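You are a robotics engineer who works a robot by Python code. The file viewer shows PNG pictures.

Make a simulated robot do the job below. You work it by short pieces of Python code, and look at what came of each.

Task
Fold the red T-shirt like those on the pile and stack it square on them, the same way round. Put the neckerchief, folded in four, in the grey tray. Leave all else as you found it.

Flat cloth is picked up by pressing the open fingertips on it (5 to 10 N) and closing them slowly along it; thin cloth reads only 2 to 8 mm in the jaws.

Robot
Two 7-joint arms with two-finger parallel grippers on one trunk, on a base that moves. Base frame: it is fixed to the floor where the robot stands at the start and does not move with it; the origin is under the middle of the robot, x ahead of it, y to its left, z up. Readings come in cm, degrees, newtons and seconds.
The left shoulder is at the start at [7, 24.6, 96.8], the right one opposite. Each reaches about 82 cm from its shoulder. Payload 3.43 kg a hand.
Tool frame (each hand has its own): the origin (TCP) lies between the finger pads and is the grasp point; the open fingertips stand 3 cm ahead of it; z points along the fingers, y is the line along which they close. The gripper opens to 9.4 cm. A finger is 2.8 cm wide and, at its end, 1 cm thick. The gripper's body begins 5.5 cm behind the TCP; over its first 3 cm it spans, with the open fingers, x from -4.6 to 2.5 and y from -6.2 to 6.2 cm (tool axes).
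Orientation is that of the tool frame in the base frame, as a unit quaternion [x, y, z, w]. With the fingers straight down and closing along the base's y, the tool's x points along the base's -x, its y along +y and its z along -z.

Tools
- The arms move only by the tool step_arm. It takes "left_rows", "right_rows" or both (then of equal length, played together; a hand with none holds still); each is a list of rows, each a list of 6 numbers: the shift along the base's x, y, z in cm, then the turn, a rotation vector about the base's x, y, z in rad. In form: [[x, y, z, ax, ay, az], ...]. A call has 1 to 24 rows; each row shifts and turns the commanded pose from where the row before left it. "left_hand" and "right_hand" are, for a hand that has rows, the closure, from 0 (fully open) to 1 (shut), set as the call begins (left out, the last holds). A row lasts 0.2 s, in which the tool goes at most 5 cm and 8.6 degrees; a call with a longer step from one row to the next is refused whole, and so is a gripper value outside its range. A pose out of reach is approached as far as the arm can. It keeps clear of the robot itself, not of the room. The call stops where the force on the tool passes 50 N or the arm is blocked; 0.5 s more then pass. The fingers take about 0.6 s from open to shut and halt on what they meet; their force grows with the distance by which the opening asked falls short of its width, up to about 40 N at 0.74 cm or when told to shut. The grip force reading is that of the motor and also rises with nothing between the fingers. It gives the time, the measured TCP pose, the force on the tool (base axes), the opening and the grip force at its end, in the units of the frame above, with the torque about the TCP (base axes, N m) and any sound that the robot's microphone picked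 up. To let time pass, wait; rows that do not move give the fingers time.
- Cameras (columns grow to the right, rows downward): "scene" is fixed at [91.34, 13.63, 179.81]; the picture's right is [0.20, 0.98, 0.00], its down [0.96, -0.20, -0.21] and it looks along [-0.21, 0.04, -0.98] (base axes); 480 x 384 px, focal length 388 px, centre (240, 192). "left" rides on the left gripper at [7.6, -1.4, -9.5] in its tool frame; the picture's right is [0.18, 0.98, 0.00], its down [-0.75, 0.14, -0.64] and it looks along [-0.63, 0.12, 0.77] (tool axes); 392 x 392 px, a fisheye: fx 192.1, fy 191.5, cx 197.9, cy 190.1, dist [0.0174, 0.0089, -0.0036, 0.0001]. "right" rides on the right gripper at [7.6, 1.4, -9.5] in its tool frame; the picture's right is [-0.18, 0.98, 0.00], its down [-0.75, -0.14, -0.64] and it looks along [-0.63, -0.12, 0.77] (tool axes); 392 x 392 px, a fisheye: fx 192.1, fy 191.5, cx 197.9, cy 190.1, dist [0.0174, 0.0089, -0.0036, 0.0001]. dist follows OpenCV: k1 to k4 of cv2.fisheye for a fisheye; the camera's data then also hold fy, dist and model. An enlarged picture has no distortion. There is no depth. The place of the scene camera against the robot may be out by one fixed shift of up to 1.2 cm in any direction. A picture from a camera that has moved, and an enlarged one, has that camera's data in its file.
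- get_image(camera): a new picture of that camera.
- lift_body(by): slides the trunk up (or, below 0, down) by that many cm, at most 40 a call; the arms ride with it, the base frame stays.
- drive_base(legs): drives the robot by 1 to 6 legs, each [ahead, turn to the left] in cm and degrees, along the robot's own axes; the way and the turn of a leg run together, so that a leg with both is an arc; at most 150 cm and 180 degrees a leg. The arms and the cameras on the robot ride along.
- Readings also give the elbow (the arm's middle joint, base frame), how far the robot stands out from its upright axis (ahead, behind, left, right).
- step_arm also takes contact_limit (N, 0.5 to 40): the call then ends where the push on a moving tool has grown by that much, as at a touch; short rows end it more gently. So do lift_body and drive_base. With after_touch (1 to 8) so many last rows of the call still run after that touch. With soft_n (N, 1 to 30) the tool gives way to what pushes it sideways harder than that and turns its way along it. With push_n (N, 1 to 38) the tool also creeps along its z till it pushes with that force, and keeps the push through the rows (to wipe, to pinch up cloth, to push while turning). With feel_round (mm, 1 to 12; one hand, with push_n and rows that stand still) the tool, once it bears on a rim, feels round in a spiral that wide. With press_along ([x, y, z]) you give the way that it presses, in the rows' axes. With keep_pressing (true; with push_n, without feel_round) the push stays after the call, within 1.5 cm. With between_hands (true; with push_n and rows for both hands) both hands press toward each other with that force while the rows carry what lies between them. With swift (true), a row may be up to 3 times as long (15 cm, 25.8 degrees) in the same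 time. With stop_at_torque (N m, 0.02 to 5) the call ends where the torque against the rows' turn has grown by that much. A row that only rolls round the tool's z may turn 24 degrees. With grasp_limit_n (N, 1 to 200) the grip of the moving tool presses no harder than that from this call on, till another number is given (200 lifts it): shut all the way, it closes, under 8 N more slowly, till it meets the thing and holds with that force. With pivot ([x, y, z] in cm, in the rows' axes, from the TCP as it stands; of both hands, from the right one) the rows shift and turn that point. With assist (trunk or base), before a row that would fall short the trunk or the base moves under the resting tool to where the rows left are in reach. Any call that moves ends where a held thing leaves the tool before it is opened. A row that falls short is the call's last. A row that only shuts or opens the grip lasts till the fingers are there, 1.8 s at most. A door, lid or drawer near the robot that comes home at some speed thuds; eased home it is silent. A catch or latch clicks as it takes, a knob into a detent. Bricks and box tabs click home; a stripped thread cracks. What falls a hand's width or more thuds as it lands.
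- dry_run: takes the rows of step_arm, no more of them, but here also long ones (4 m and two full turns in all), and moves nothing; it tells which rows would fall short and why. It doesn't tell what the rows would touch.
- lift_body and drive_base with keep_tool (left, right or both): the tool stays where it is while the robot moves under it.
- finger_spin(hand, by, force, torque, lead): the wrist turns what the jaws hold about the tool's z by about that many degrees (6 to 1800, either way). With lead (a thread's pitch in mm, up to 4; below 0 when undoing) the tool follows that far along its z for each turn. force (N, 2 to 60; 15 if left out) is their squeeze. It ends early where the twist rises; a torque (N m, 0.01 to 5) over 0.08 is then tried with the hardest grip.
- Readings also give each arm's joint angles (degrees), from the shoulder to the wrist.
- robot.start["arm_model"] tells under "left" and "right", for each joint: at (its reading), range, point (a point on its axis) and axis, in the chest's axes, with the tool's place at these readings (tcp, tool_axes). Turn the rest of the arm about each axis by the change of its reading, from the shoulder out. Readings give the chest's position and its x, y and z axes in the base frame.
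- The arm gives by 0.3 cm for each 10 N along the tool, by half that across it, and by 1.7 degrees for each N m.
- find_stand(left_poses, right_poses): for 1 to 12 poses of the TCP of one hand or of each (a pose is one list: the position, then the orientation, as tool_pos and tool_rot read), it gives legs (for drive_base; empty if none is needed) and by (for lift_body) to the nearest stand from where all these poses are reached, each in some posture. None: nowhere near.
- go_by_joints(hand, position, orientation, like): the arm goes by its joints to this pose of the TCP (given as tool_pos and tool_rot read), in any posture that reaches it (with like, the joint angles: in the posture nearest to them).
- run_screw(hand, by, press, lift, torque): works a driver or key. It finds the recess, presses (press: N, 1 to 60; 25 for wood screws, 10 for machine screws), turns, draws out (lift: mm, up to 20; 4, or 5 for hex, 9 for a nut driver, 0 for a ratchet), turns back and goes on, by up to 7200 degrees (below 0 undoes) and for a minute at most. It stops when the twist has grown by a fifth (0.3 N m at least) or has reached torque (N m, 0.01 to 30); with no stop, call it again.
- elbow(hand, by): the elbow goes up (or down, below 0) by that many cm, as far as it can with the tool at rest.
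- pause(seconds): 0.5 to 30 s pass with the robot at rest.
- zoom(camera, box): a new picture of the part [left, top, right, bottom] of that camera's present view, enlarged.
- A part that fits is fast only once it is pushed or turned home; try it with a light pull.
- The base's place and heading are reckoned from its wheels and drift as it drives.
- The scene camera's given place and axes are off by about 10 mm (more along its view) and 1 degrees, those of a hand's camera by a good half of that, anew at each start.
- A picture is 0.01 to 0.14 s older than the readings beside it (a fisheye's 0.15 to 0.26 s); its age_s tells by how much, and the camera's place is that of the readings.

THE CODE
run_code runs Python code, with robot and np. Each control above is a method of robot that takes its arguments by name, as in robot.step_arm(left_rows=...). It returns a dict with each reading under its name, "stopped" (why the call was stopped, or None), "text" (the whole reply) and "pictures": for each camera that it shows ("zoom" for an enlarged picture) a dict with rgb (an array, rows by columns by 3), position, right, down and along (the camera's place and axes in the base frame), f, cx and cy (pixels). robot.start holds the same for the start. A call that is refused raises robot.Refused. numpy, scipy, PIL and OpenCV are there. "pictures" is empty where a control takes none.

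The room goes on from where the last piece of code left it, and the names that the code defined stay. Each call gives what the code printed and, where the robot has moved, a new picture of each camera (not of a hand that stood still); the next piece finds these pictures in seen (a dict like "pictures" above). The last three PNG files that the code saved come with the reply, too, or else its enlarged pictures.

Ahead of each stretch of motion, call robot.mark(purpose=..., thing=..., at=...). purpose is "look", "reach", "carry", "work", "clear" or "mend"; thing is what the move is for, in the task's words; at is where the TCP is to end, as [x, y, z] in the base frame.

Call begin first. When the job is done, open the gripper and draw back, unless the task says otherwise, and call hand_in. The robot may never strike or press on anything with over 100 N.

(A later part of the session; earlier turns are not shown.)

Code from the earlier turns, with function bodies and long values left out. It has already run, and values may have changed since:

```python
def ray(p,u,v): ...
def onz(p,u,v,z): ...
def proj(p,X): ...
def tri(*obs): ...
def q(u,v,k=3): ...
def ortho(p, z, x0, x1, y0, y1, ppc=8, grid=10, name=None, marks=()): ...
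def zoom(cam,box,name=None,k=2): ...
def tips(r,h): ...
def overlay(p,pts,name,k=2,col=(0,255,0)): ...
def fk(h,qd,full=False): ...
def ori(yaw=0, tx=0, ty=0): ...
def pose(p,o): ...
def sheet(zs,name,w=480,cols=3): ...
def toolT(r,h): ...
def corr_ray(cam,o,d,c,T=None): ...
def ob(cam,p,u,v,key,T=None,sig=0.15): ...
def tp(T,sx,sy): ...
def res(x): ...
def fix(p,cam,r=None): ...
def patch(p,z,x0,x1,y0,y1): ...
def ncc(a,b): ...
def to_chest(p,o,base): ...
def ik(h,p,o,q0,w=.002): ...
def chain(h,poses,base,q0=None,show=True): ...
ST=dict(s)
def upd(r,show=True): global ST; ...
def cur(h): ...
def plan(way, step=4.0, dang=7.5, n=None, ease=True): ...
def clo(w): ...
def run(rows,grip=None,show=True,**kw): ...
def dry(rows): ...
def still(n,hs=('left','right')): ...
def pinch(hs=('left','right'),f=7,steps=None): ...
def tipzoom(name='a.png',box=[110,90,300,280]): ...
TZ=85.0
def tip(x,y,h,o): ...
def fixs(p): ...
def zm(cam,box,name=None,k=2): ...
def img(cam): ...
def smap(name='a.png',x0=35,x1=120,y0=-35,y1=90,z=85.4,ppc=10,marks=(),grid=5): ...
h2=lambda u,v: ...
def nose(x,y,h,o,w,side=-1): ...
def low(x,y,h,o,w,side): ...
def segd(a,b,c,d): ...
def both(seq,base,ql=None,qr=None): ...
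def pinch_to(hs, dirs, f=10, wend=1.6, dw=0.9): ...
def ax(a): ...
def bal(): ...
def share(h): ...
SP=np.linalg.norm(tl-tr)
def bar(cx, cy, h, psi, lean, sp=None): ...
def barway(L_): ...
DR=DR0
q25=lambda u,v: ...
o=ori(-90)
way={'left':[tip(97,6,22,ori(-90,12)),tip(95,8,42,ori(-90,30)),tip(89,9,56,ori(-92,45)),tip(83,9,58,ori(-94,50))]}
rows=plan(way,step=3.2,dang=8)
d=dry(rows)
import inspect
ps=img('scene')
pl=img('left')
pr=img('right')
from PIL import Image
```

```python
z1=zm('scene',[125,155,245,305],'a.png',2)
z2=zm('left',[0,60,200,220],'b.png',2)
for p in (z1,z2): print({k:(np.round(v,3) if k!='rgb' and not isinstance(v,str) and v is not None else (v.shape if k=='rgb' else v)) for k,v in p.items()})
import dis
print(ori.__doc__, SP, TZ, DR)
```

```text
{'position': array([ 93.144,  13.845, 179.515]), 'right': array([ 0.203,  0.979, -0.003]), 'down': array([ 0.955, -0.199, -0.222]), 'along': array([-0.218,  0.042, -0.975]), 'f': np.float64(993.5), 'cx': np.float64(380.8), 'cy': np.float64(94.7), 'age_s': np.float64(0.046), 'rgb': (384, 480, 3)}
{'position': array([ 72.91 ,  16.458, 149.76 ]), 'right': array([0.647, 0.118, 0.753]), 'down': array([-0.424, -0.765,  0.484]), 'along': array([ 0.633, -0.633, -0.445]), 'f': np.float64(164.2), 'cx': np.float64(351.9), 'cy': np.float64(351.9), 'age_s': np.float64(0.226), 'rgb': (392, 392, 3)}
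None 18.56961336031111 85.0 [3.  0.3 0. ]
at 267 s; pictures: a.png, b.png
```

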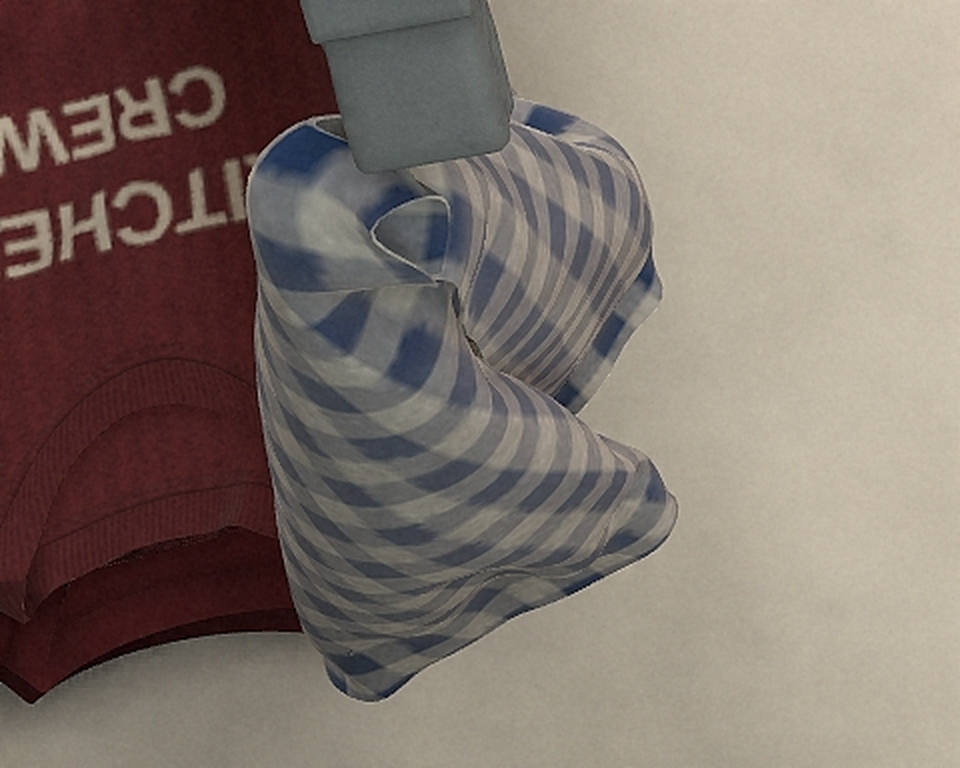

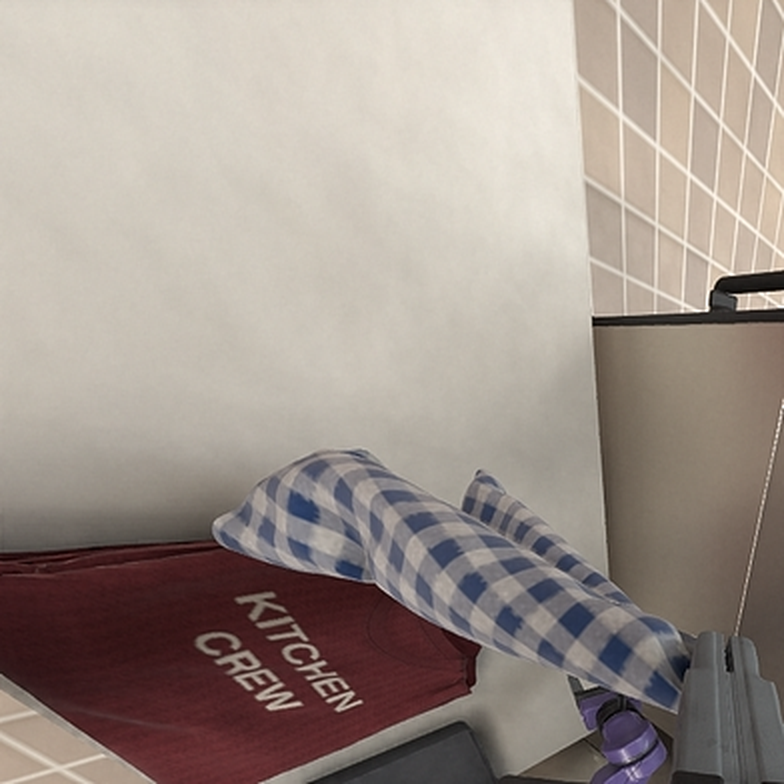

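```python
T=np.array([83,9,143.])
def t2(a,b):
    r=tri((z1,*h2(*a)),(z2,*h2(*b)))
    return r
for nm,a,b in [('A',(678,510),(482,470)),('A2',(650,462),(482,470)),('A3',(365,698),(482,470)),('C',(660,295),(362,450)),('C2',(640,175),(320,452)),('B',(520,97),(215,530))]:
    r=t2(a,b); print(nm,r)
```

```text
A (array([ 88.09045178,  11.55077908, 110.21457575]), [0.16, 0.16])
A2 (array([ 86.70434859,  11.52016764, 113.62427877]), [0.32, 0.32])
A3 (array([ 91.10827778,   5.09798403, 105.93513333]), [5.8, 5.8])
C (array([ 80.30386444,  12.39859322, 108.63315043]), [0.12, 0.12])
C2 (array([ 77.15611283,  12.69048668, 114.21218438]), [0.05, 0.05])
B (array([ 70.96743045,   7.92767788, 107.12442976]), [0.98, 0.98])
at 267 s; pictures: none, as the robot has not moved
```

```python
robot.mark(purpose='carry',thing='neckerchief',at=[65,31,145])
r=robot.drive_base(legs=[[-4,31]]); upd(r)
print(r['text'][:1500])
```

```text
t 268.8 stopped None base [33.23, -1.4, 26.0] chest [33.38, -1.38, 118.79]
  left [65.96, 28.9, 144.95] z [ 0.65  0.39 -0.65] y [0.59 0.27 0.76] F [3.4, 2.7, -2.1] w 0.16 gf 39.2 q [155.8, 36.1, 84.4, 97.3, -38.8, -117.4, 8.8] el [31.7, 41.7, 141.6]
  right [97.21, 13.32, 105.87] z [ 0.26  0.18 -0.95] y [0.78 0.54 0.31] F [0.7, -0.3, 0.4] w 6.36 gf 0.1 q [114.6, 29.2, 62.2, 79.6, 80.8, 77.0, -73.8] el [77.9, -20.0, 128.6]
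time_s: 268.8
left_tool_pos: [65.96, 28.9, 144.95]
left_tool_rot: [0.477, 0.772, 0.373, 0.193]
left_contact_force: [3.4, 2.7, -2.1]
left_ft_torque: [-0.05, 0.17, -0.09]
left_grip_width: 0.16
left_finger_force: 39.2
left_joint angles: [155.8, 36.1, 84.4, 97.3, -38.8, -117.4, 8.8]
left_elbow: [31.7, 41.7, 141.6]
right_tool_pos: [97.21, 13.32, 105.87]
right_tool_rot: [0.457, 0.875, 0.14, 0.076]
right_contact_force: [0.7, -0.3, 0.4]
right_ft_torque: [0.02, 0.09, 0.06]
right_grip_width: 6.36
right_finger_force: 0.1
right_joint angles: [114.6, 29.2, 62.2, 79.6, 80.8, 77.0, -73.8]
right_elbow: [77.9, -20.0, 128.6]
trunk travel left (down, up): [-76.8, 7.2]
robot x, y, heading: [33.23, -1.4, 26.0]
stands out: [69.0, 27.0, 46.0, 44.0]
chest position: [33.38, -1.38, 118.79]
chest axes: [[0.8966, 0.4428, -0.0002], [-0.4428, 0.8966, 0.0006], [0.0004, -0.0004, 1.0]]
at 269 s; pictures: scene, right, left
```

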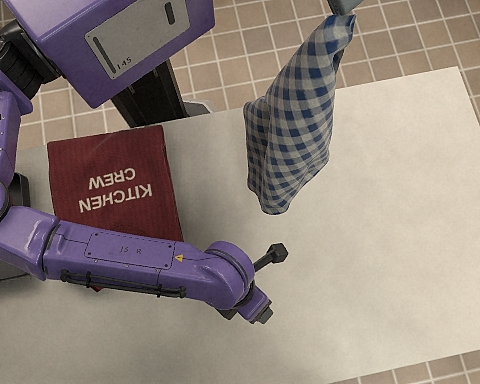

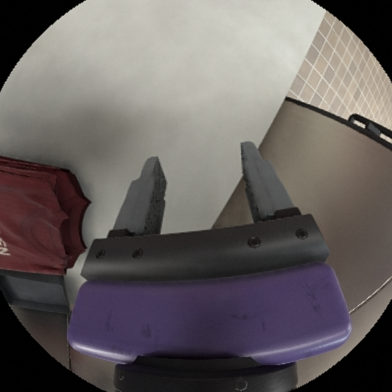

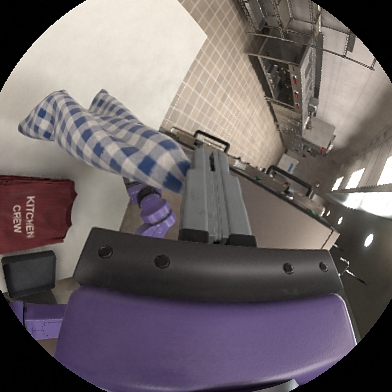

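```python
z1=zm('scene',[190,0,400,230],'a.png',2)
z2=zm('left',[10,70,200,210],'b.png',2)
ps=img('scene')
overlay(ps,list(tips(ST,'left'))+list(tips(ST,'right')),'c.png')
print(tips(ST,'left'),tips(ST,'right'))
```

```text
[array([ 67.57802256,  29.92086777, 142.56751559]), array([ 68.26540909,  30.23012848, 143.44925114])] [array([ 95.12779807,  11.84832389, 101.86487771]), array([100.85819683,  15.84505012, 104.17967997])]
at 273 s; pictures: a.png, b.png, c.png
```

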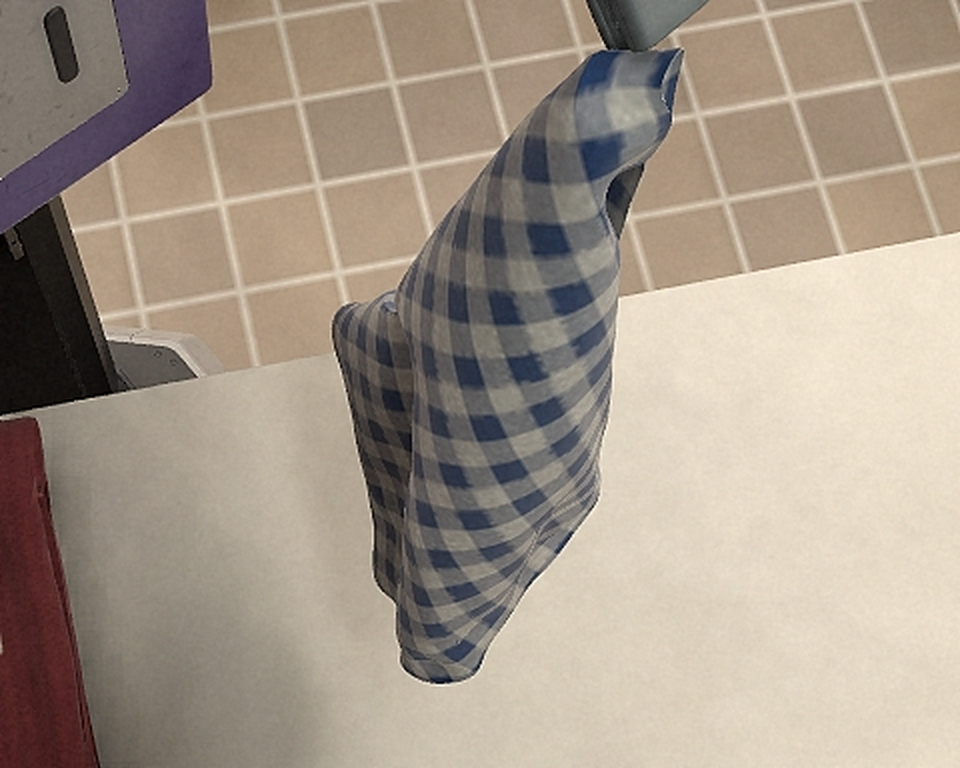

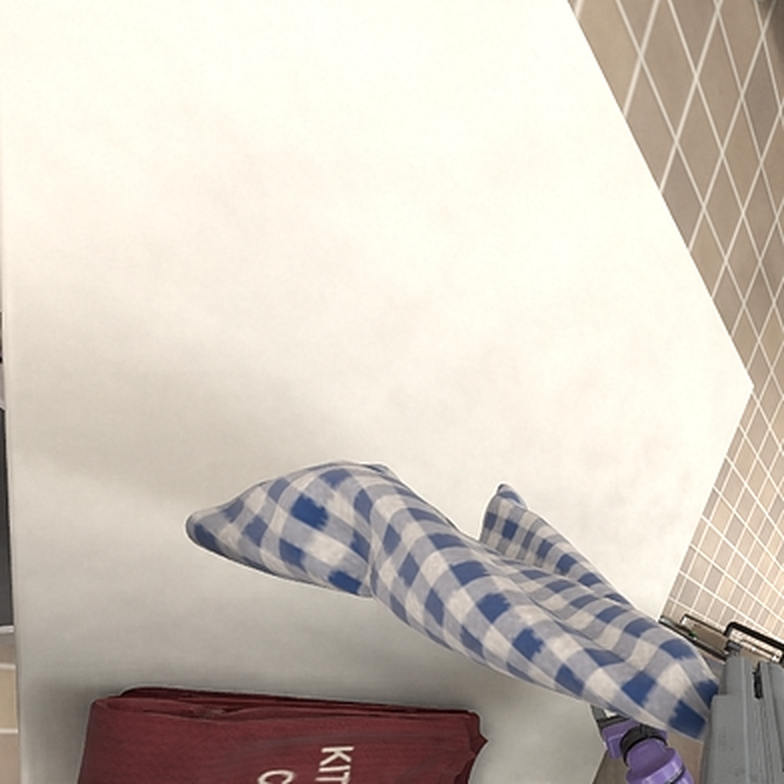

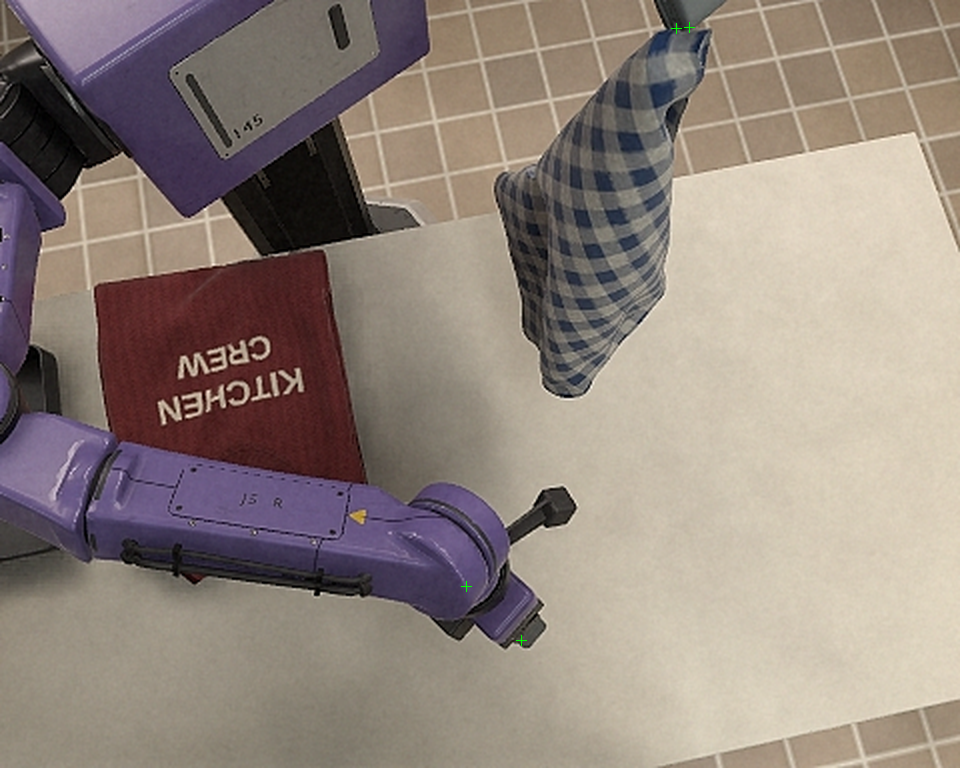

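```python
from scipy.spatial.transform import Rotation as Rr
B0=np.array(ST['robot x, y, heading'][:2]); HD=ST['robot x, y, heading'][2]
RW=Rr.from_euler('z',HD,degrees=True)
def W(u,v,z): 
    p=RW.apply([u,v,0]); return np.array([B0[0]+p[0],B0[1]+p[1],z])
def Wi(p):
    d=RW.inv().apply([p[0]-B0[0],p[1]-B0[1],0]); return np.array([d[0],d[1],p[2]])
def axes(zv,xv):
    zv=np.array(zv,float); zv/=np.linalg.norm(zv); xv=np.array(xv,float); xv-=zv*(xv@zv); xv/=np.linalg.norm(xv)
    return RW*Rr.from_matrix(np.c_[xv,np.cross(zv,xv),zv])
print(Wi(cur('left')[0]),Wi(cur('right')[0]))
oH=axes([0,1,0],[0,0,1])
rows=plan({'right':[(W(46,-8,107),oH)]})
print(dry(rows), len(rows['right_rows']) if isinstance(rows,dict) and 'right_rows' in rows else rows)
```

```text
[ 42.70017488  12.88557197 144.95      ] [ 63.95766636 -14.81673761 105.87      ]
14 rows: every row is in reach
{'stopped': None, 'text': 'every row is in reach', 'every row is in reach': '', 'pictures': {}} {'right': array([[-0.73571172, -0.06712614,  0.04346154,  0.04676782,  0.03864168,
         0.00501573],
       [-1.47142344, -0.13425228,  0.08692308,  0.09353564,  0.07728336,
         0.01003147],
       [-1.47142344, -0.13425228,  0.08692308,  0.09353564,  0.07728336,
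         0.01003147],
       [-1.47142344, -0.13425228,  0.08692308,  0.09353564,  0.07728336,
         0.01003147],
       [-1.47142344, -0.13425228,  0.08692308,  0.09353564,  0.07728336,
         0.01003147],
       [-1.47142344, -0.13425228,  0.08692308,  0.09353564,  0.07728336,
         0.01003147],
       [-1.47142344, -0.13425228,  0.08692308,  0.09353564,  0.07728336,
         0.01003147],
       [-1.47142344, -0.13425228,  0.08692308,  0.09353564,  0.07728336,
         0.01003147],
       [-1.47142344, -0.13425228,  0.08692308,  0.09353564,  0.07728336,
         0.01003147],
       [-1.47142344, -0.13425228,  0.08692308,  0.09353564,  0.07728336,
         0.01003147],
       [-1.47142344, -0.13425228,  0.08692308,  0.09353564,  0.07728336,
         0.01003147],
       [-1.47142344, -0.13425228,  0.08692308,  0.09353564,  0.07728336,
         0.01003147],
       [-1.47142344, -0.13425228,  0.08692308,  0.09353564,  0.07728336,
         0.01003147],
       [-0.73571172, -0.06712614,  0.04346154,  0.04676782,  0.03864168,
         0.00501573]])}
at 273 s; pictures: scene
```

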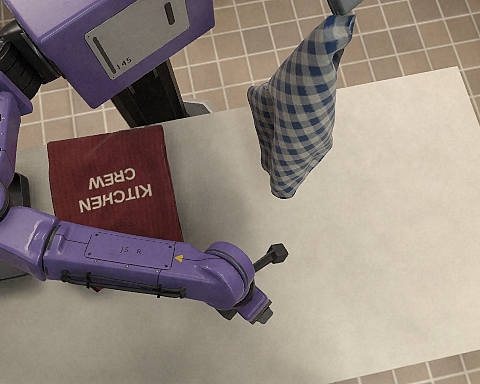

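```python
robot.mark(purpose='reach',thing='neckerchief',at=list(np.round(W(46,-8,107),1)))
r=run(rows,grip={'right':6.4})
pr=img('right'); Image.fromarray(pr['rgb']).resize((784,784),Image.LANCZOS).save('r.png')
```

```text
t 276.6 stopped None base [33.24, -1.39, 26.0] chest [33.35, -1.34, 118.7]
  left [65.89, 28.99, 144.95] z [ 0.65  0.39 -0.65] y [0.59 0.27 0.76] F [3.0, 2.4, -2.8] w 0.16 gf 40.2 q [155.9, 36.1, 84.4, 97.1, -38.7, -117.5, 8.7] el [31.6, 41.7, 141.5]
  right [78.03, 11.69, 107.05] z [-0.44  0.9   0.  ] y [ 0.9   0.44 -0.  ] F [-2.2, -4.6, 2.8] w 6.36 gf 0.1 q [60.2, 63.5, 104.9, 110.9, 157.4, 50.5, -112.8] el [73.8, -36.2, 111.7]
at 277 s; pictures: scene, right, r.png
```

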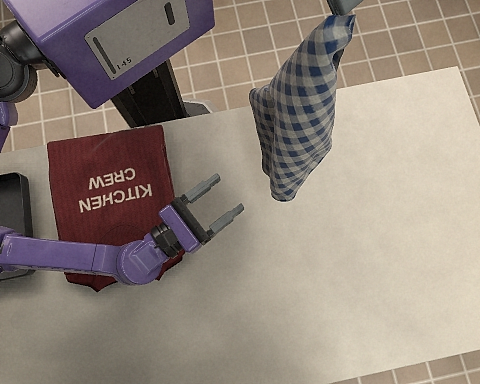

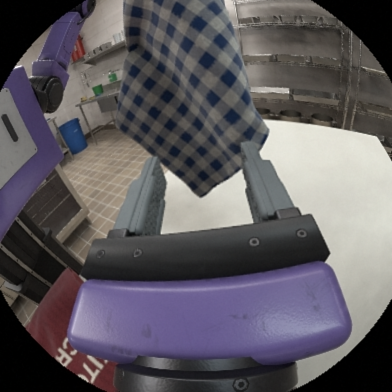

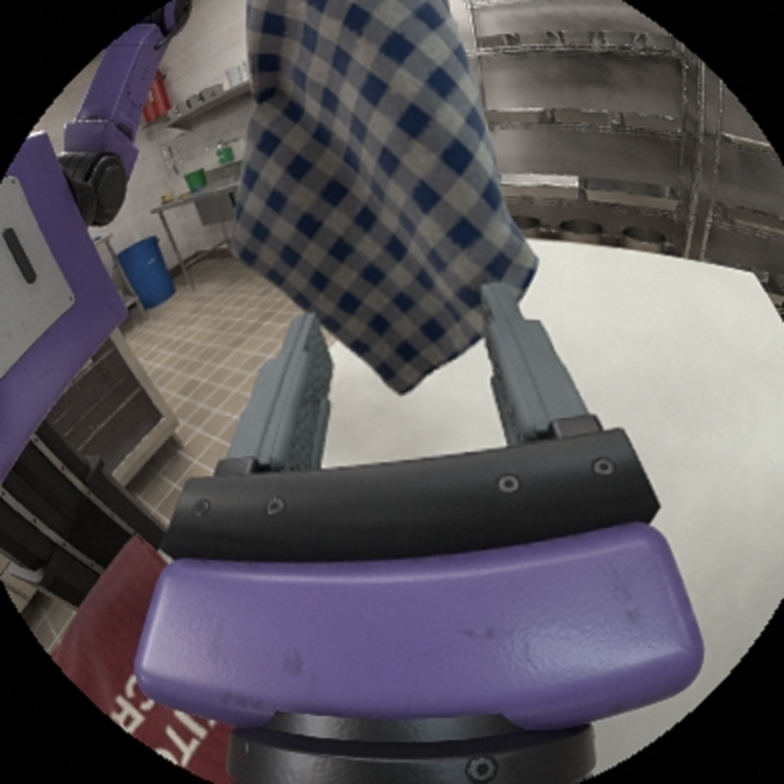

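```python
z1=zm('scene',[225,60,365,220],'a.png',2)
z3=zm('right',[105,0,285,205],'b.png',2)
z2=zm('left',[10,70,130,160],'c.png',2)
```

```text
at 277 s; pictures: a.png, b.png, c.png
```

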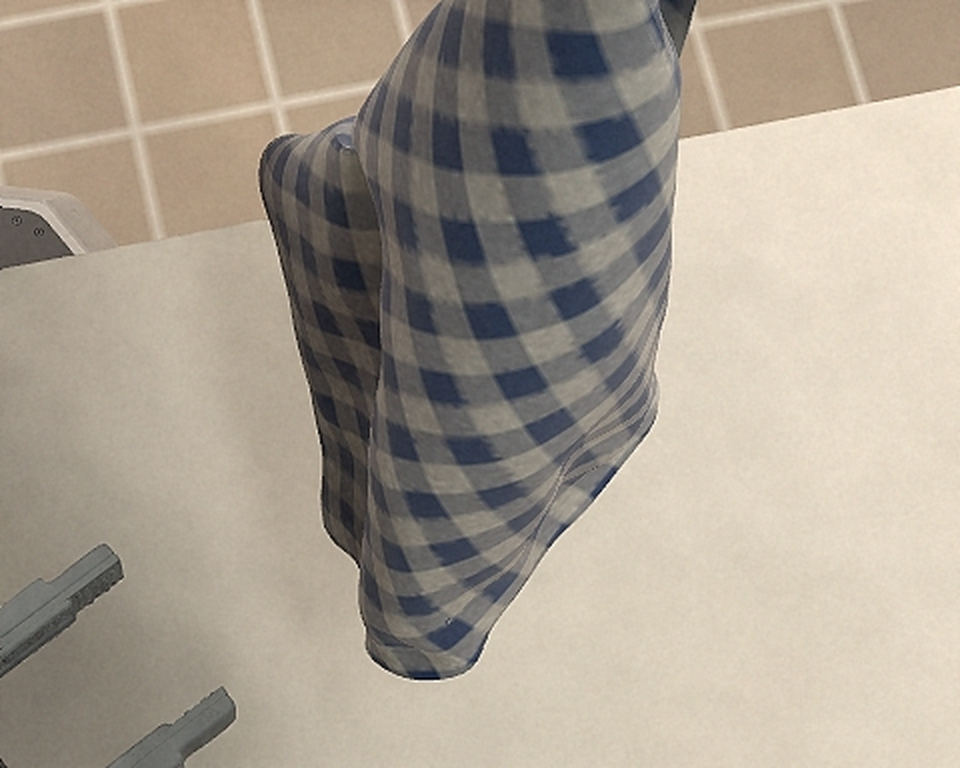

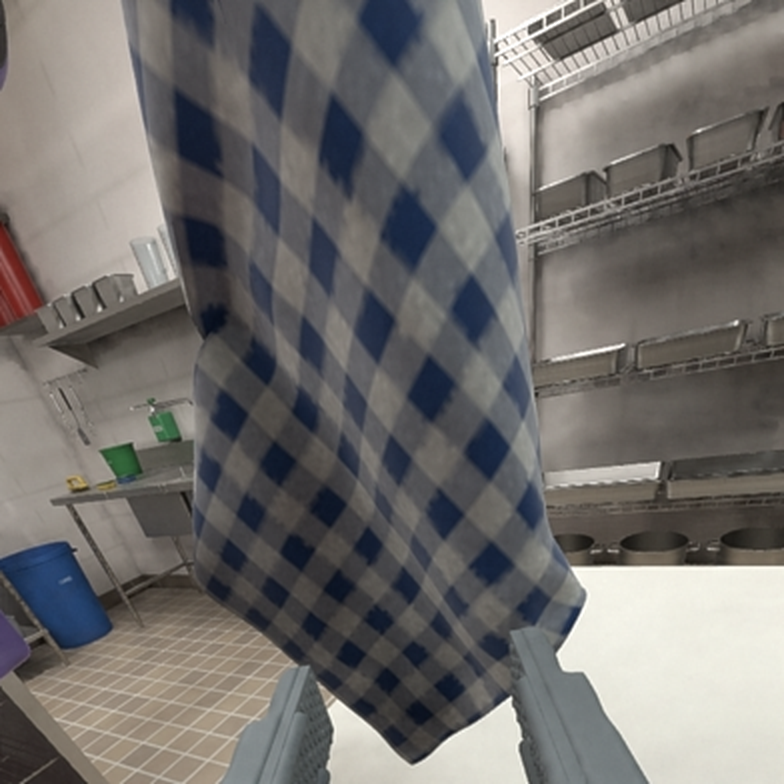

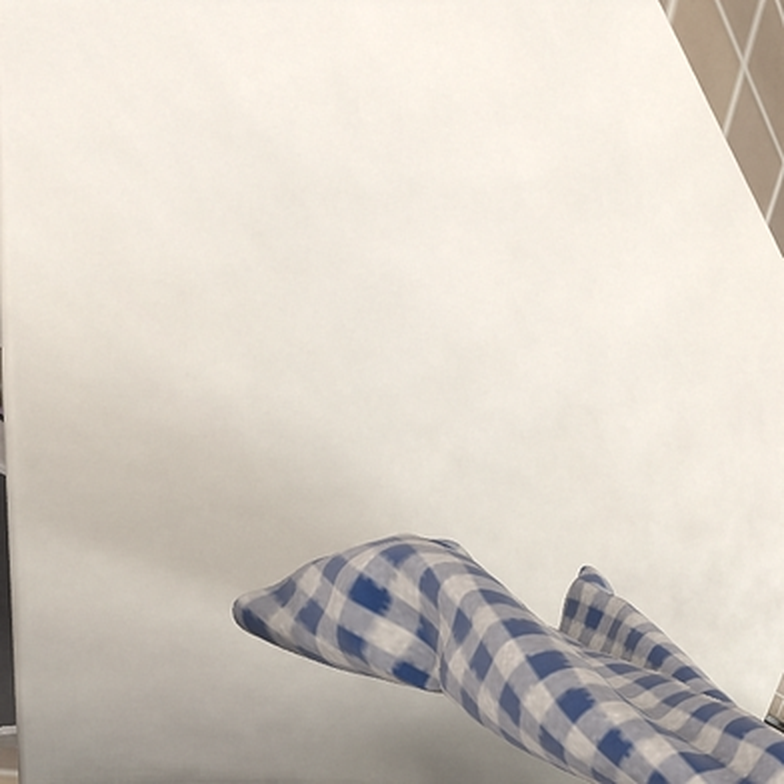

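```python
def ow(yaw,tu=0,tv=0): return RW*ori(yaw,tu,tv)
def tipP(P,o): return (np.array(P)-3*o.apply([0,0,1]),o)
pL,oL=cur('left'); TL=pL+3*oL.apply([0,0,1]); print(Wi(TL), (ow(-90,50).inv()*oL).as_rotvec(degrees=True))
for lean in (20,30,40):
    way=[tipP(TL,ow(-90+180*f,50+(lean-50)*min(1,f*1.5))) for f in np.linspace(0,1,7)[1:]]
    rows=plan({'left':way},dang=8.4)
    d=dry(rows); print(lean,len(rows['left']),d['text'][:400])
```

```text
[ 44.95519567  13.19372052 143.00838336] [0.47383944 3.75237817 1.17069137]
25 rows: every row is in reach
20 25 every row is in reach
25 rows: every row is in reach
30 25 every row is in reach
25 rows: every row is in reach
40 25 every row is in reach
at 277 s; pictures: scene
```

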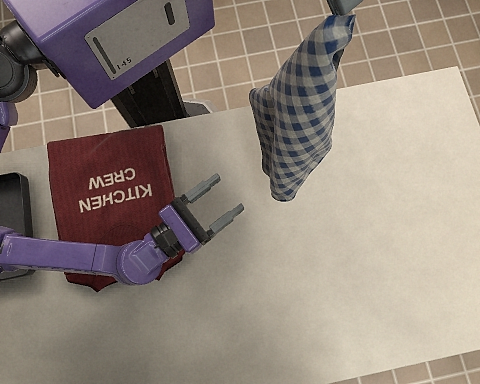

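```python
lean=30
way=[tipP(TL,ow(-90+180*f,50+(lean-50)*min(1,f*1.5))) for f in np.linspace(0,1,7)[1:]]
rows=plan({'left':way},dang=8.4)
robot.mark(purpose='work',thing='neckerchief',at=list(np.round(way[-1][0],1)))
r=run(rows)
upd(robot.pause(seconds=2))
z1=zm('scene',[205,30,385,240],'a.png',2)
z3=zm('right',[105,0,295,205],'b.png',2)
z2=zm('left',[180,70,392,260],'c.png',2)
```

```text
t 282.8 stopped None base [33.24, -1.39, 26.0] chest [33.35, -1.35, 118.72]
  left [66.53, 29.48, 145.6] z [ 0.45  0.22 -0.87] y [-0.78 -0.38 -0.5 ] F [2.8, 1.2, -2.2] w 0.16 gf 39.9 q [167.6, 24.7, 61.0, 78.0, -9.0, -116.2, 172.2] el [30.9, 35.8, 145.2]
  right [78.05, 11.69, 107.01] z [-0.44  0.9   0.  ] y [0.9  0.44 0.  ] F [-2.5, -4.0, 3.3] w 6.36 gf 0.1 q [60.3, 63.4, 104.8, 110.7, 157.3, 50.6, -112.8] el [73.9, -36.2, 111.7]
t 285.1 stopped None base [33.24, -1.39, 26.0] chest [33.36, -1.33, 118.72]
  left [66.49, 29.54, 145.56] z [ 0.45  0.22 -0.87] y [-0.78 -0.38 -0.5 ] F [3.1, 1.5, -2.5] w 0.16 gf 39.6 q [167.8, 24.7, 60.8, 78.2, -9.0, -116.3, 172.5] el [30.8, 35.8, 145.2]
  right [78.06, 11.7, 107.0] z [-0.44  0.9   0.  ] y [0.9  0.44 0.  ] F [-2.2, -4.0, 3.2] w 6.36 gf 0.1 q [60.3, 63.4, 104.8, 110.7, 157.3, 50.6, -112.8] el [73.9, -36.2, 111.7]
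at 285 s; pictures: scene, right, left, a.png, b.png, c.png
```

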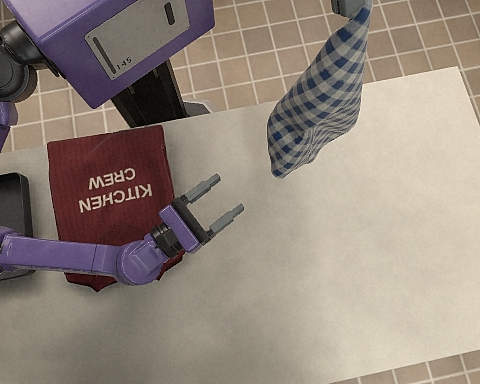

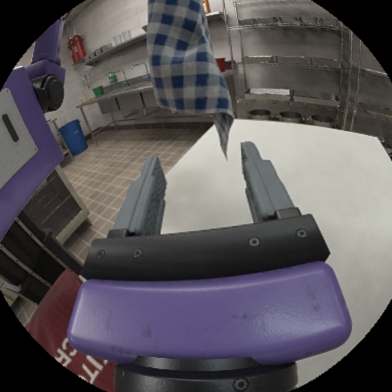

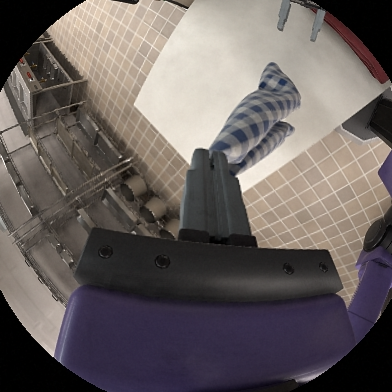

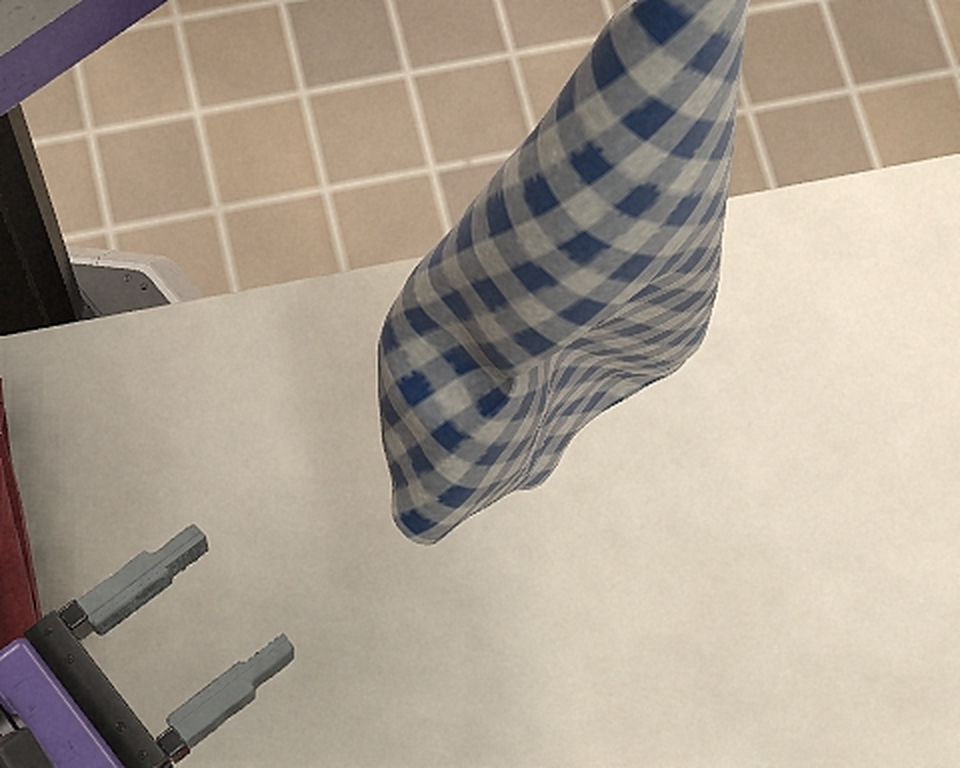

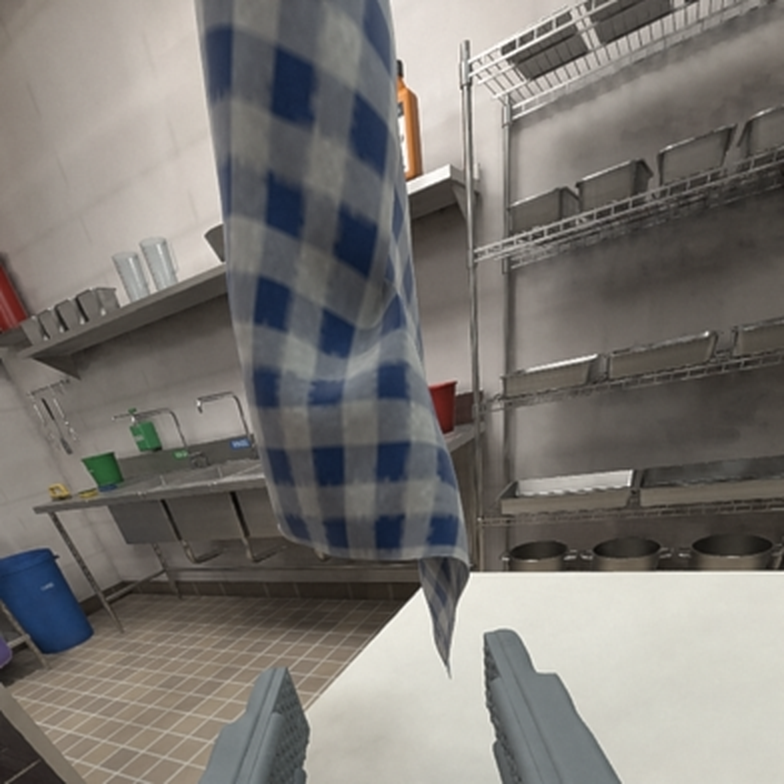

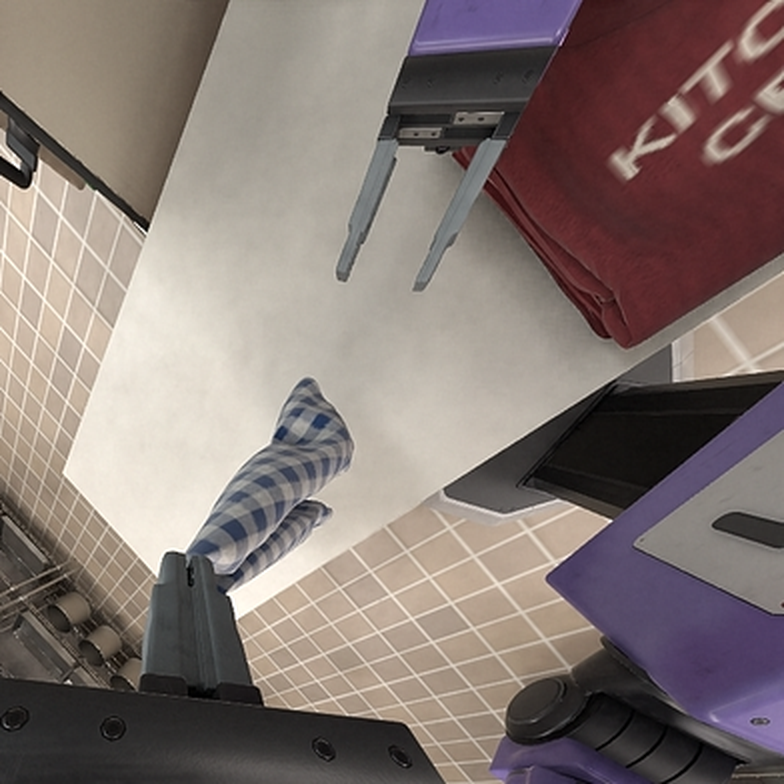

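```python
def watch(n=6,dt=0.5,cams=(('scene',[205,30,385,240]),('right',[105,0,295,205])),name='a.png',sz=320):
    rowsI=[[] for c in cams]; P=[]
    for i in range(n):
        r=robot.pause(seconds=dt); upd(r,False)
        pp=[]
        for j,(c,b) in enumerate(cams):
            p=zm(c,b); pp.append(p)
            im=Image.fromarray(p['rgb']); rowsI[j].append(np.array(im.resize((sz,int(sz*im.size[1]/im.size[0])),Image.LANCZOS)))
        P.append(pp)
    Image.fromarray(np.vstack([np.hstack(x) for x in rowsI])).save(name)
    return P
P=watch(5,0.5)
print(ST['time_s'])
```

```text
287.7
at 288 s; pictures: scene, a.png
```

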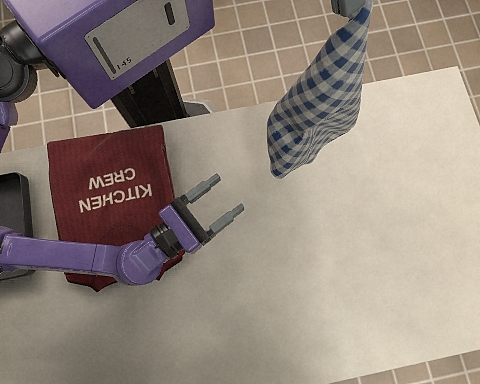

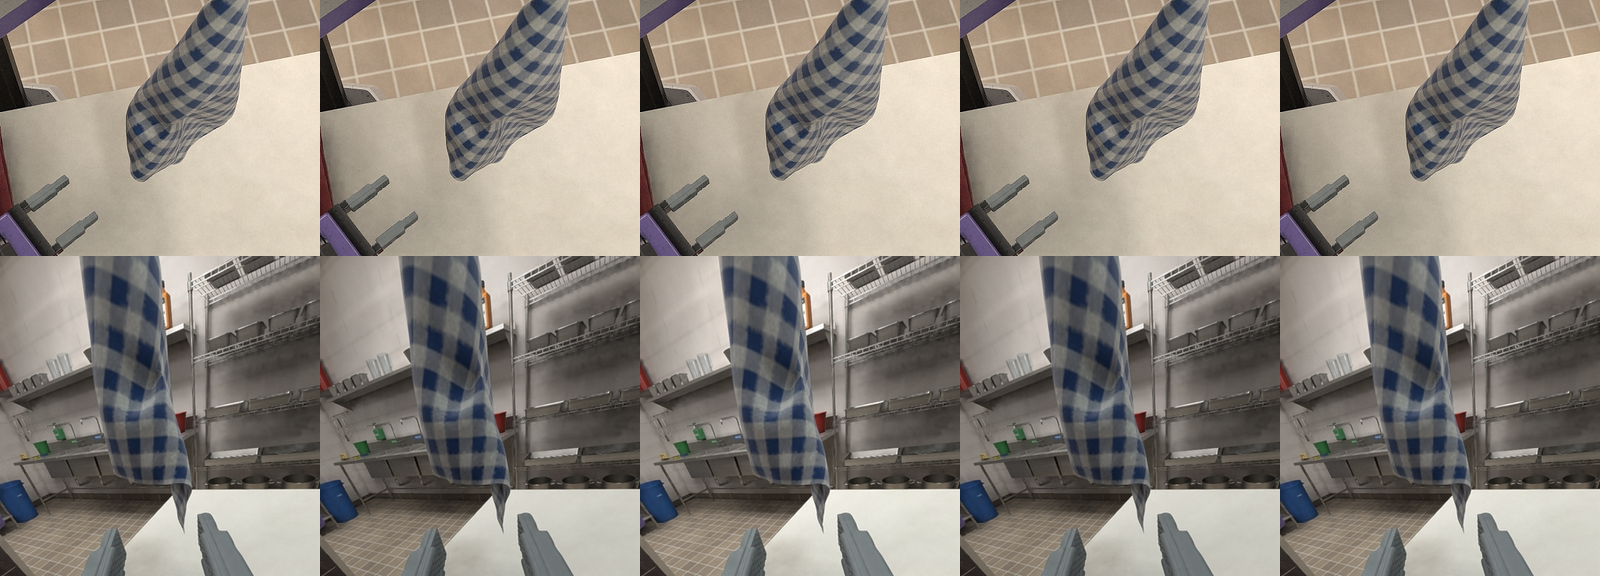

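```python
z1=zm('scene',[245,60,375,190],'a.png',2)
z3=zm('right',[135,70,245,170],'b.png',2)
z2=zm('left',[205,50,315,180],'c.png',2)
```

```text
at 288 s; pictures: a.png, b.png, c.png
```

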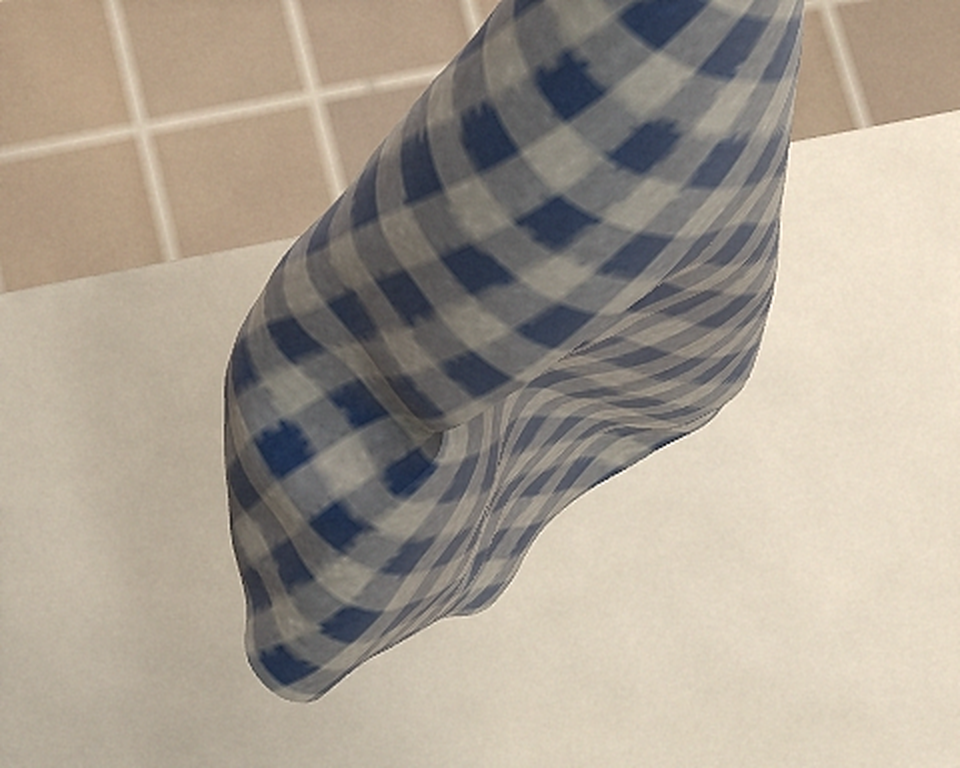

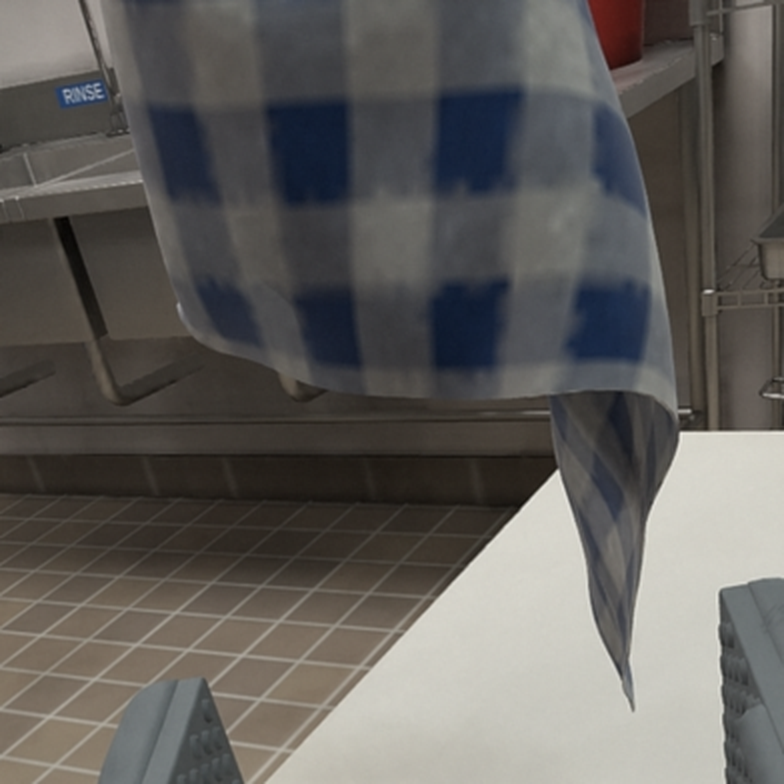

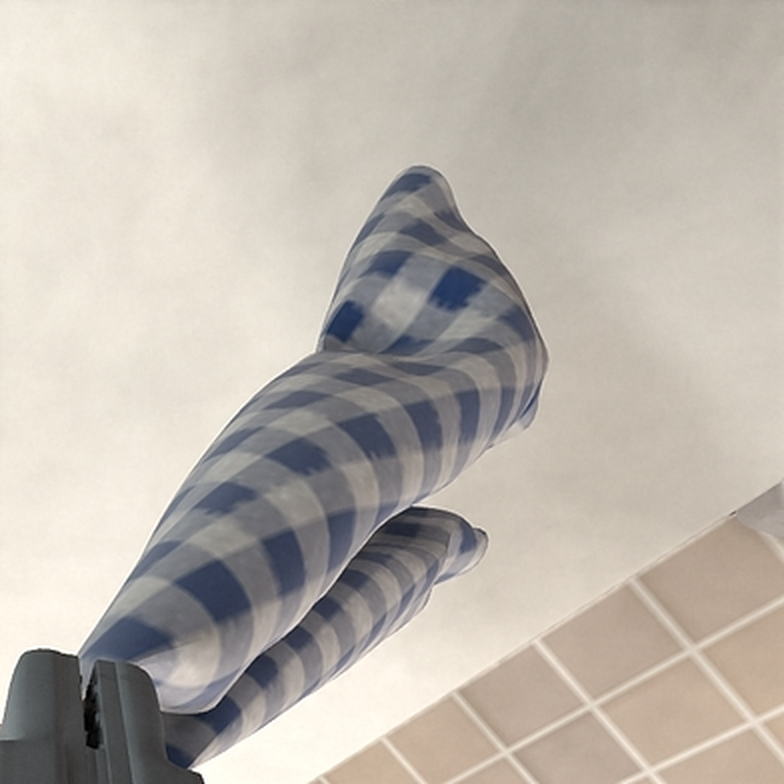

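```python
def T3(*obs):
    X,e=tri(*[(p,*h2(*uv)) for p,uv in obs]); return np.round(Wi(X),1),e
print('B dark sq',T3((z1,(283,666)),(z3,(610,322)),(z2,(412,184))))
print('B dark sq s-r',T3((z1,(283,666)),(z3,(610,322))))
print('B dark sq l-r',T3((z2,(412,184)),(z3,(610,322))))
print('B tip',T3((z1,(305,701)),(z3,(675,405)),(z2,(420,166))))
print('C',T3((z3,(182,315)),(z2,(527,425))))
print('D',T3((z1,(478,612)),(z3,(633,710))))
for z in (106,108,110): print('A',z,np.round(Wi(onz(z2,*h2(486,535),z)),1), 'C',np.round(Wi(onz(z2,*h2(527,425),z)),1))
print(Wi(z3['position']))
```

```text
B dark sq (array([ 48.9,   4.1, 109.2]), [0.64, 0.16, 0.59])
B dark sq s-r (array([ 48.9,   4.9, 108.8]), [0.03, 0.03])
B dark sq l-r (array([ 48.8,   3.6, 109.1]), [0.02, 0.02])
B tip (array([ 49.7,   3.9, 107.6]), [1.17, 0.26, 1.18])
C (array([ 40.1,  10.5, 109.2]), [0.06, 0.06])
D (array([49.4, 16. , 93.6]), [0.01, 0.01])
A 106 [ 39.3  16.  106. ] C [ 40.1  10.9 106. ]
A 108 [ 39.3  15.5 108. ] C [ 40.1  10.7 108. ]
A 110 [ 39.4  15.1 110. ] C [ 40.1  10.5 110. ]
[ 47.1804521  -17.65356093 114.82640109]
at 288 s; pictures: none, as the robot has not moved
```

```python
def up(az,pitch,roll=0):
    a=np.radians(az); p=np.radians(pitch)
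    zv=[np.cos(a)*np.cos(p),np.sin(a)*np.cos(p),np.sin(p)]
    xv=[-np.cos(a)*np.sin(p),-np.sin(a)*np.sin(p),np.cos(p)]
    return axes(zv,xv)*Rr.from_euler('z',roll,degrees=True)
pL,oL=cur('left')
for dz in (6,8,10,12):
    rows=plan({'left':[(pL+[0,0,dz],oL)]}); print(dz,dry(rows)['text'][:300])
for az,pt in ((30,50),(30,60),(45,50),(15,50)):
    o=up(az,pt)
    way=[(W(38,0,109),up((90+az)/2,pt/2)),tipP(W(38,9.5,116),o),tipP(W(44,12.5,121.5),o)]
    rows=plan({'right':way}); print(az,pt,dry(rows)['text'][:300])
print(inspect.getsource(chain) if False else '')
```

```text
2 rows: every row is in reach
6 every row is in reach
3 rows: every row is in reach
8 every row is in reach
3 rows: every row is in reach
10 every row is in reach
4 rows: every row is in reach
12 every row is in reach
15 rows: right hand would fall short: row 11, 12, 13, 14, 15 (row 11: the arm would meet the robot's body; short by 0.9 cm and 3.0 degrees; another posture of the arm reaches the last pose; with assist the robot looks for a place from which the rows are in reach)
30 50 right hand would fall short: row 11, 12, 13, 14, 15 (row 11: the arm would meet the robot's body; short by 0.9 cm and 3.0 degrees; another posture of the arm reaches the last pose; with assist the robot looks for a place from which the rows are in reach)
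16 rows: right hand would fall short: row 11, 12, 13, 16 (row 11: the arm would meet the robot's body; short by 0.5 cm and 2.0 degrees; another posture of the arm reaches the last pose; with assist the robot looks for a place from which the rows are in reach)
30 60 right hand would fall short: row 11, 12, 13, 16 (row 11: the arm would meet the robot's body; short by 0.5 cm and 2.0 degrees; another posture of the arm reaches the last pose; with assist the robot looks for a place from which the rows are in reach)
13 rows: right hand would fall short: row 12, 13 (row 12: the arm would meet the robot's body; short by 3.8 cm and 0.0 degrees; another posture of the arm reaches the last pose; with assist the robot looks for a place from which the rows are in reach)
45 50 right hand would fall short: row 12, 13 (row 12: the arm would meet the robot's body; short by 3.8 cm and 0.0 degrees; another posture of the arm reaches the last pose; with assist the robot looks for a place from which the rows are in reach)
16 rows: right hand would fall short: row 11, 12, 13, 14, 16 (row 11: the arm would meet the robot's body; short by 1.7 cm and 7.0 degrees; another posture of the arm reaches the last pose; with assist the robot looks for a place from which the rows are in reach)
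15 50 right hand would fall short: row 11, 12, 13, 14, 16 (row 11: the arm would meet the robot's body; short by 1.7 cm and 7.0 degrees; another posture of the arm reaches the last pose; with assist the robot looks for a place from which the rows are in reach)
at 288 s; pictures: scene
```

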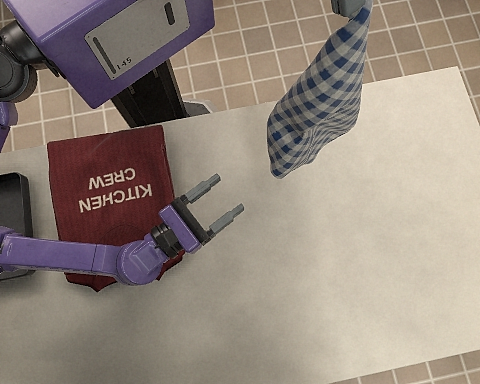

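```python
def sh(du,dv,dz): return RW.apply([du,dv,dz])
for du,dv,dz in ((6,-9,3),(8,-6,3),(8,-4,3),(10,-4,2),(6,-6,8),(8,-3,8),(5,-5,9)):
    rl=plan({'left':[(pL+sh(du,dv,dz),oL)]}); t=robot.dry_run(left_rows=rl['left'].tolist())['text'][:110]
    print((du,dv,dz),'L',t)
    for az,pt in ((30,50),(45,50),(45,65)):
        o=up(az,pt); G=W(44+du,12.5+dv,111.5+dz)
        way=[tipP(G-9*o.apply([0,0,1]),o),tipP(G,o)]
        rr=plan({'right':way}); print('   ',az,pt,robot.dry_run(right_rows=rr['right'].tolist())['text'][:140])
```

```text
(6, -9, 3) L every row is in reach
    30 50 right hand would fall short: row 6, 7, 8, 9, 10, 11 (row 6: joint 3, 5 at its end (1 is at the shoulder); short by 0.3 cm and 4.0 degrees; a
    45 50 right hand would fall short: row 7, 8, 9, 10 (row 7: joint 3, 5 at its end (1 is at the shoulder); short by 0.1 cm and 4.0 degrees; another 
    45 65 right hand would fall short: row 11, 12 (row 11: joint 3, 7 at its end (1 is at the shoulder); short by 0.8 cm and 6.0 degrees; another post
(8, -6, 3) L every row is in reach
    30 50 right hand would fall short: row 8, 10, 11 (row 8: joint 3, 5 at its end (1 is at the shoulder); short by 1.0 cm and 7.0 degrees; another po
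    45 50 right hand would fall short: row 10 (row 10: joint 3, 5, 7 at its end (1 is at the shoulder); short by 0.6 cm and 4.0 degrees; another postu
    45 65 right hand would fall short: row 11, 12 (row 11: joint 3, 7 at its end (1 is at the shoulder); short by 1.0 cm and 6.0 degrees; another post
(8, -4, 3) L every row is in reach
    30 50 right hand would fall short: row 10, 11 (row 10: joint 3, 7 at its end (1 is at the shoulder); short by 1.3 cm and 7.0 degrees; another post
    45 50 right hand would fall short: row 10 (row 10: joint 3, 7 at its end (1 is at the shoulder); short by 0.5 cm and 3.0 degrees; another posture 
    45 65 right hand would fall short: row 11, 12 (row 11: joint 3, 7 at its end (1 is at the shoulder); short by 1.1 cm and 7.0 degrees; another post
(10, -4, 2) L every row is in reach
    30 50 right hand would fall short: row 9, 10, 11 (row 9: joint 3, 7 at its end (1 is at the shoulder); short by 0.4 cm and 3.0 degrees; another po
    45 50 right hand would fall short: row 10 (row 10: joint 3, 7 at its end (1 is at the shoulder); short by 0.8 cm and 4.0 degrees; another posture 
    45 65 right hand would fall short: row 10, 11, 12 (row 10: joint 3, 7 at its end (1 is at the shoulder); short by 0.4 cm and 2.0 degrees; another 
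(6, -6, 8) L left hand would fall short: row 4 (row 4: joint 7 at its end (1 is at the shoulder); short by 0.8 cm and 0.0 d
    30 50 right hand would fall short: row 7, 8, 11 (row 7: joint 3, 5 at its end (1 is at the shoulder); short by 0.7 cm and 6.0 degrees; another pos
    45 50 every row is in reach
    45 65 right hand would fall short: row 11, 12 (row 11: joint 3, 7 at its end (1 is at the shoulder); short by 0.7 cm and 5.0 degrees; another post
(8, -3, 8) L left hand would fall short: row 4 (row 4: the arm is stretched; short by 1.0 cm and 0.0 degrees; the last pose
    30 50 right hand would fall short: row 10, 11 (row 10: joint 3, 7 at its end (1 is at the shoulder); short by 0.7 cm and 4.0 degrees; another post
    45 50 every row is in reach
    45 65 right hand would fall short: row 11, 12 (row 11: joint 3, 7 at its end (1 is at the shoulder); short by 0.7 cm and 4.0 degrees; another post
(5, -5, 9) L left hand would fall short: row 4 (row 4: joint 7 at its end (1 is at the shoulder); short by 0.7 cm and 0.0 d
    30 50 right hand would fall short: row 10, 11 (row 10: joint 3, 7 at its end (1 is at the shoulder); short by 0.5 cm and 3.0 degrees; another post
    45 50 every row is in reach
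    45 65 right hand would fall short: row 11, 12 (row 11: joint 3, 7 at its end (1 is at the shoulder); short by 0.5 cm and 4.0 degrees; another post
at 288 s; pictures: scene
```

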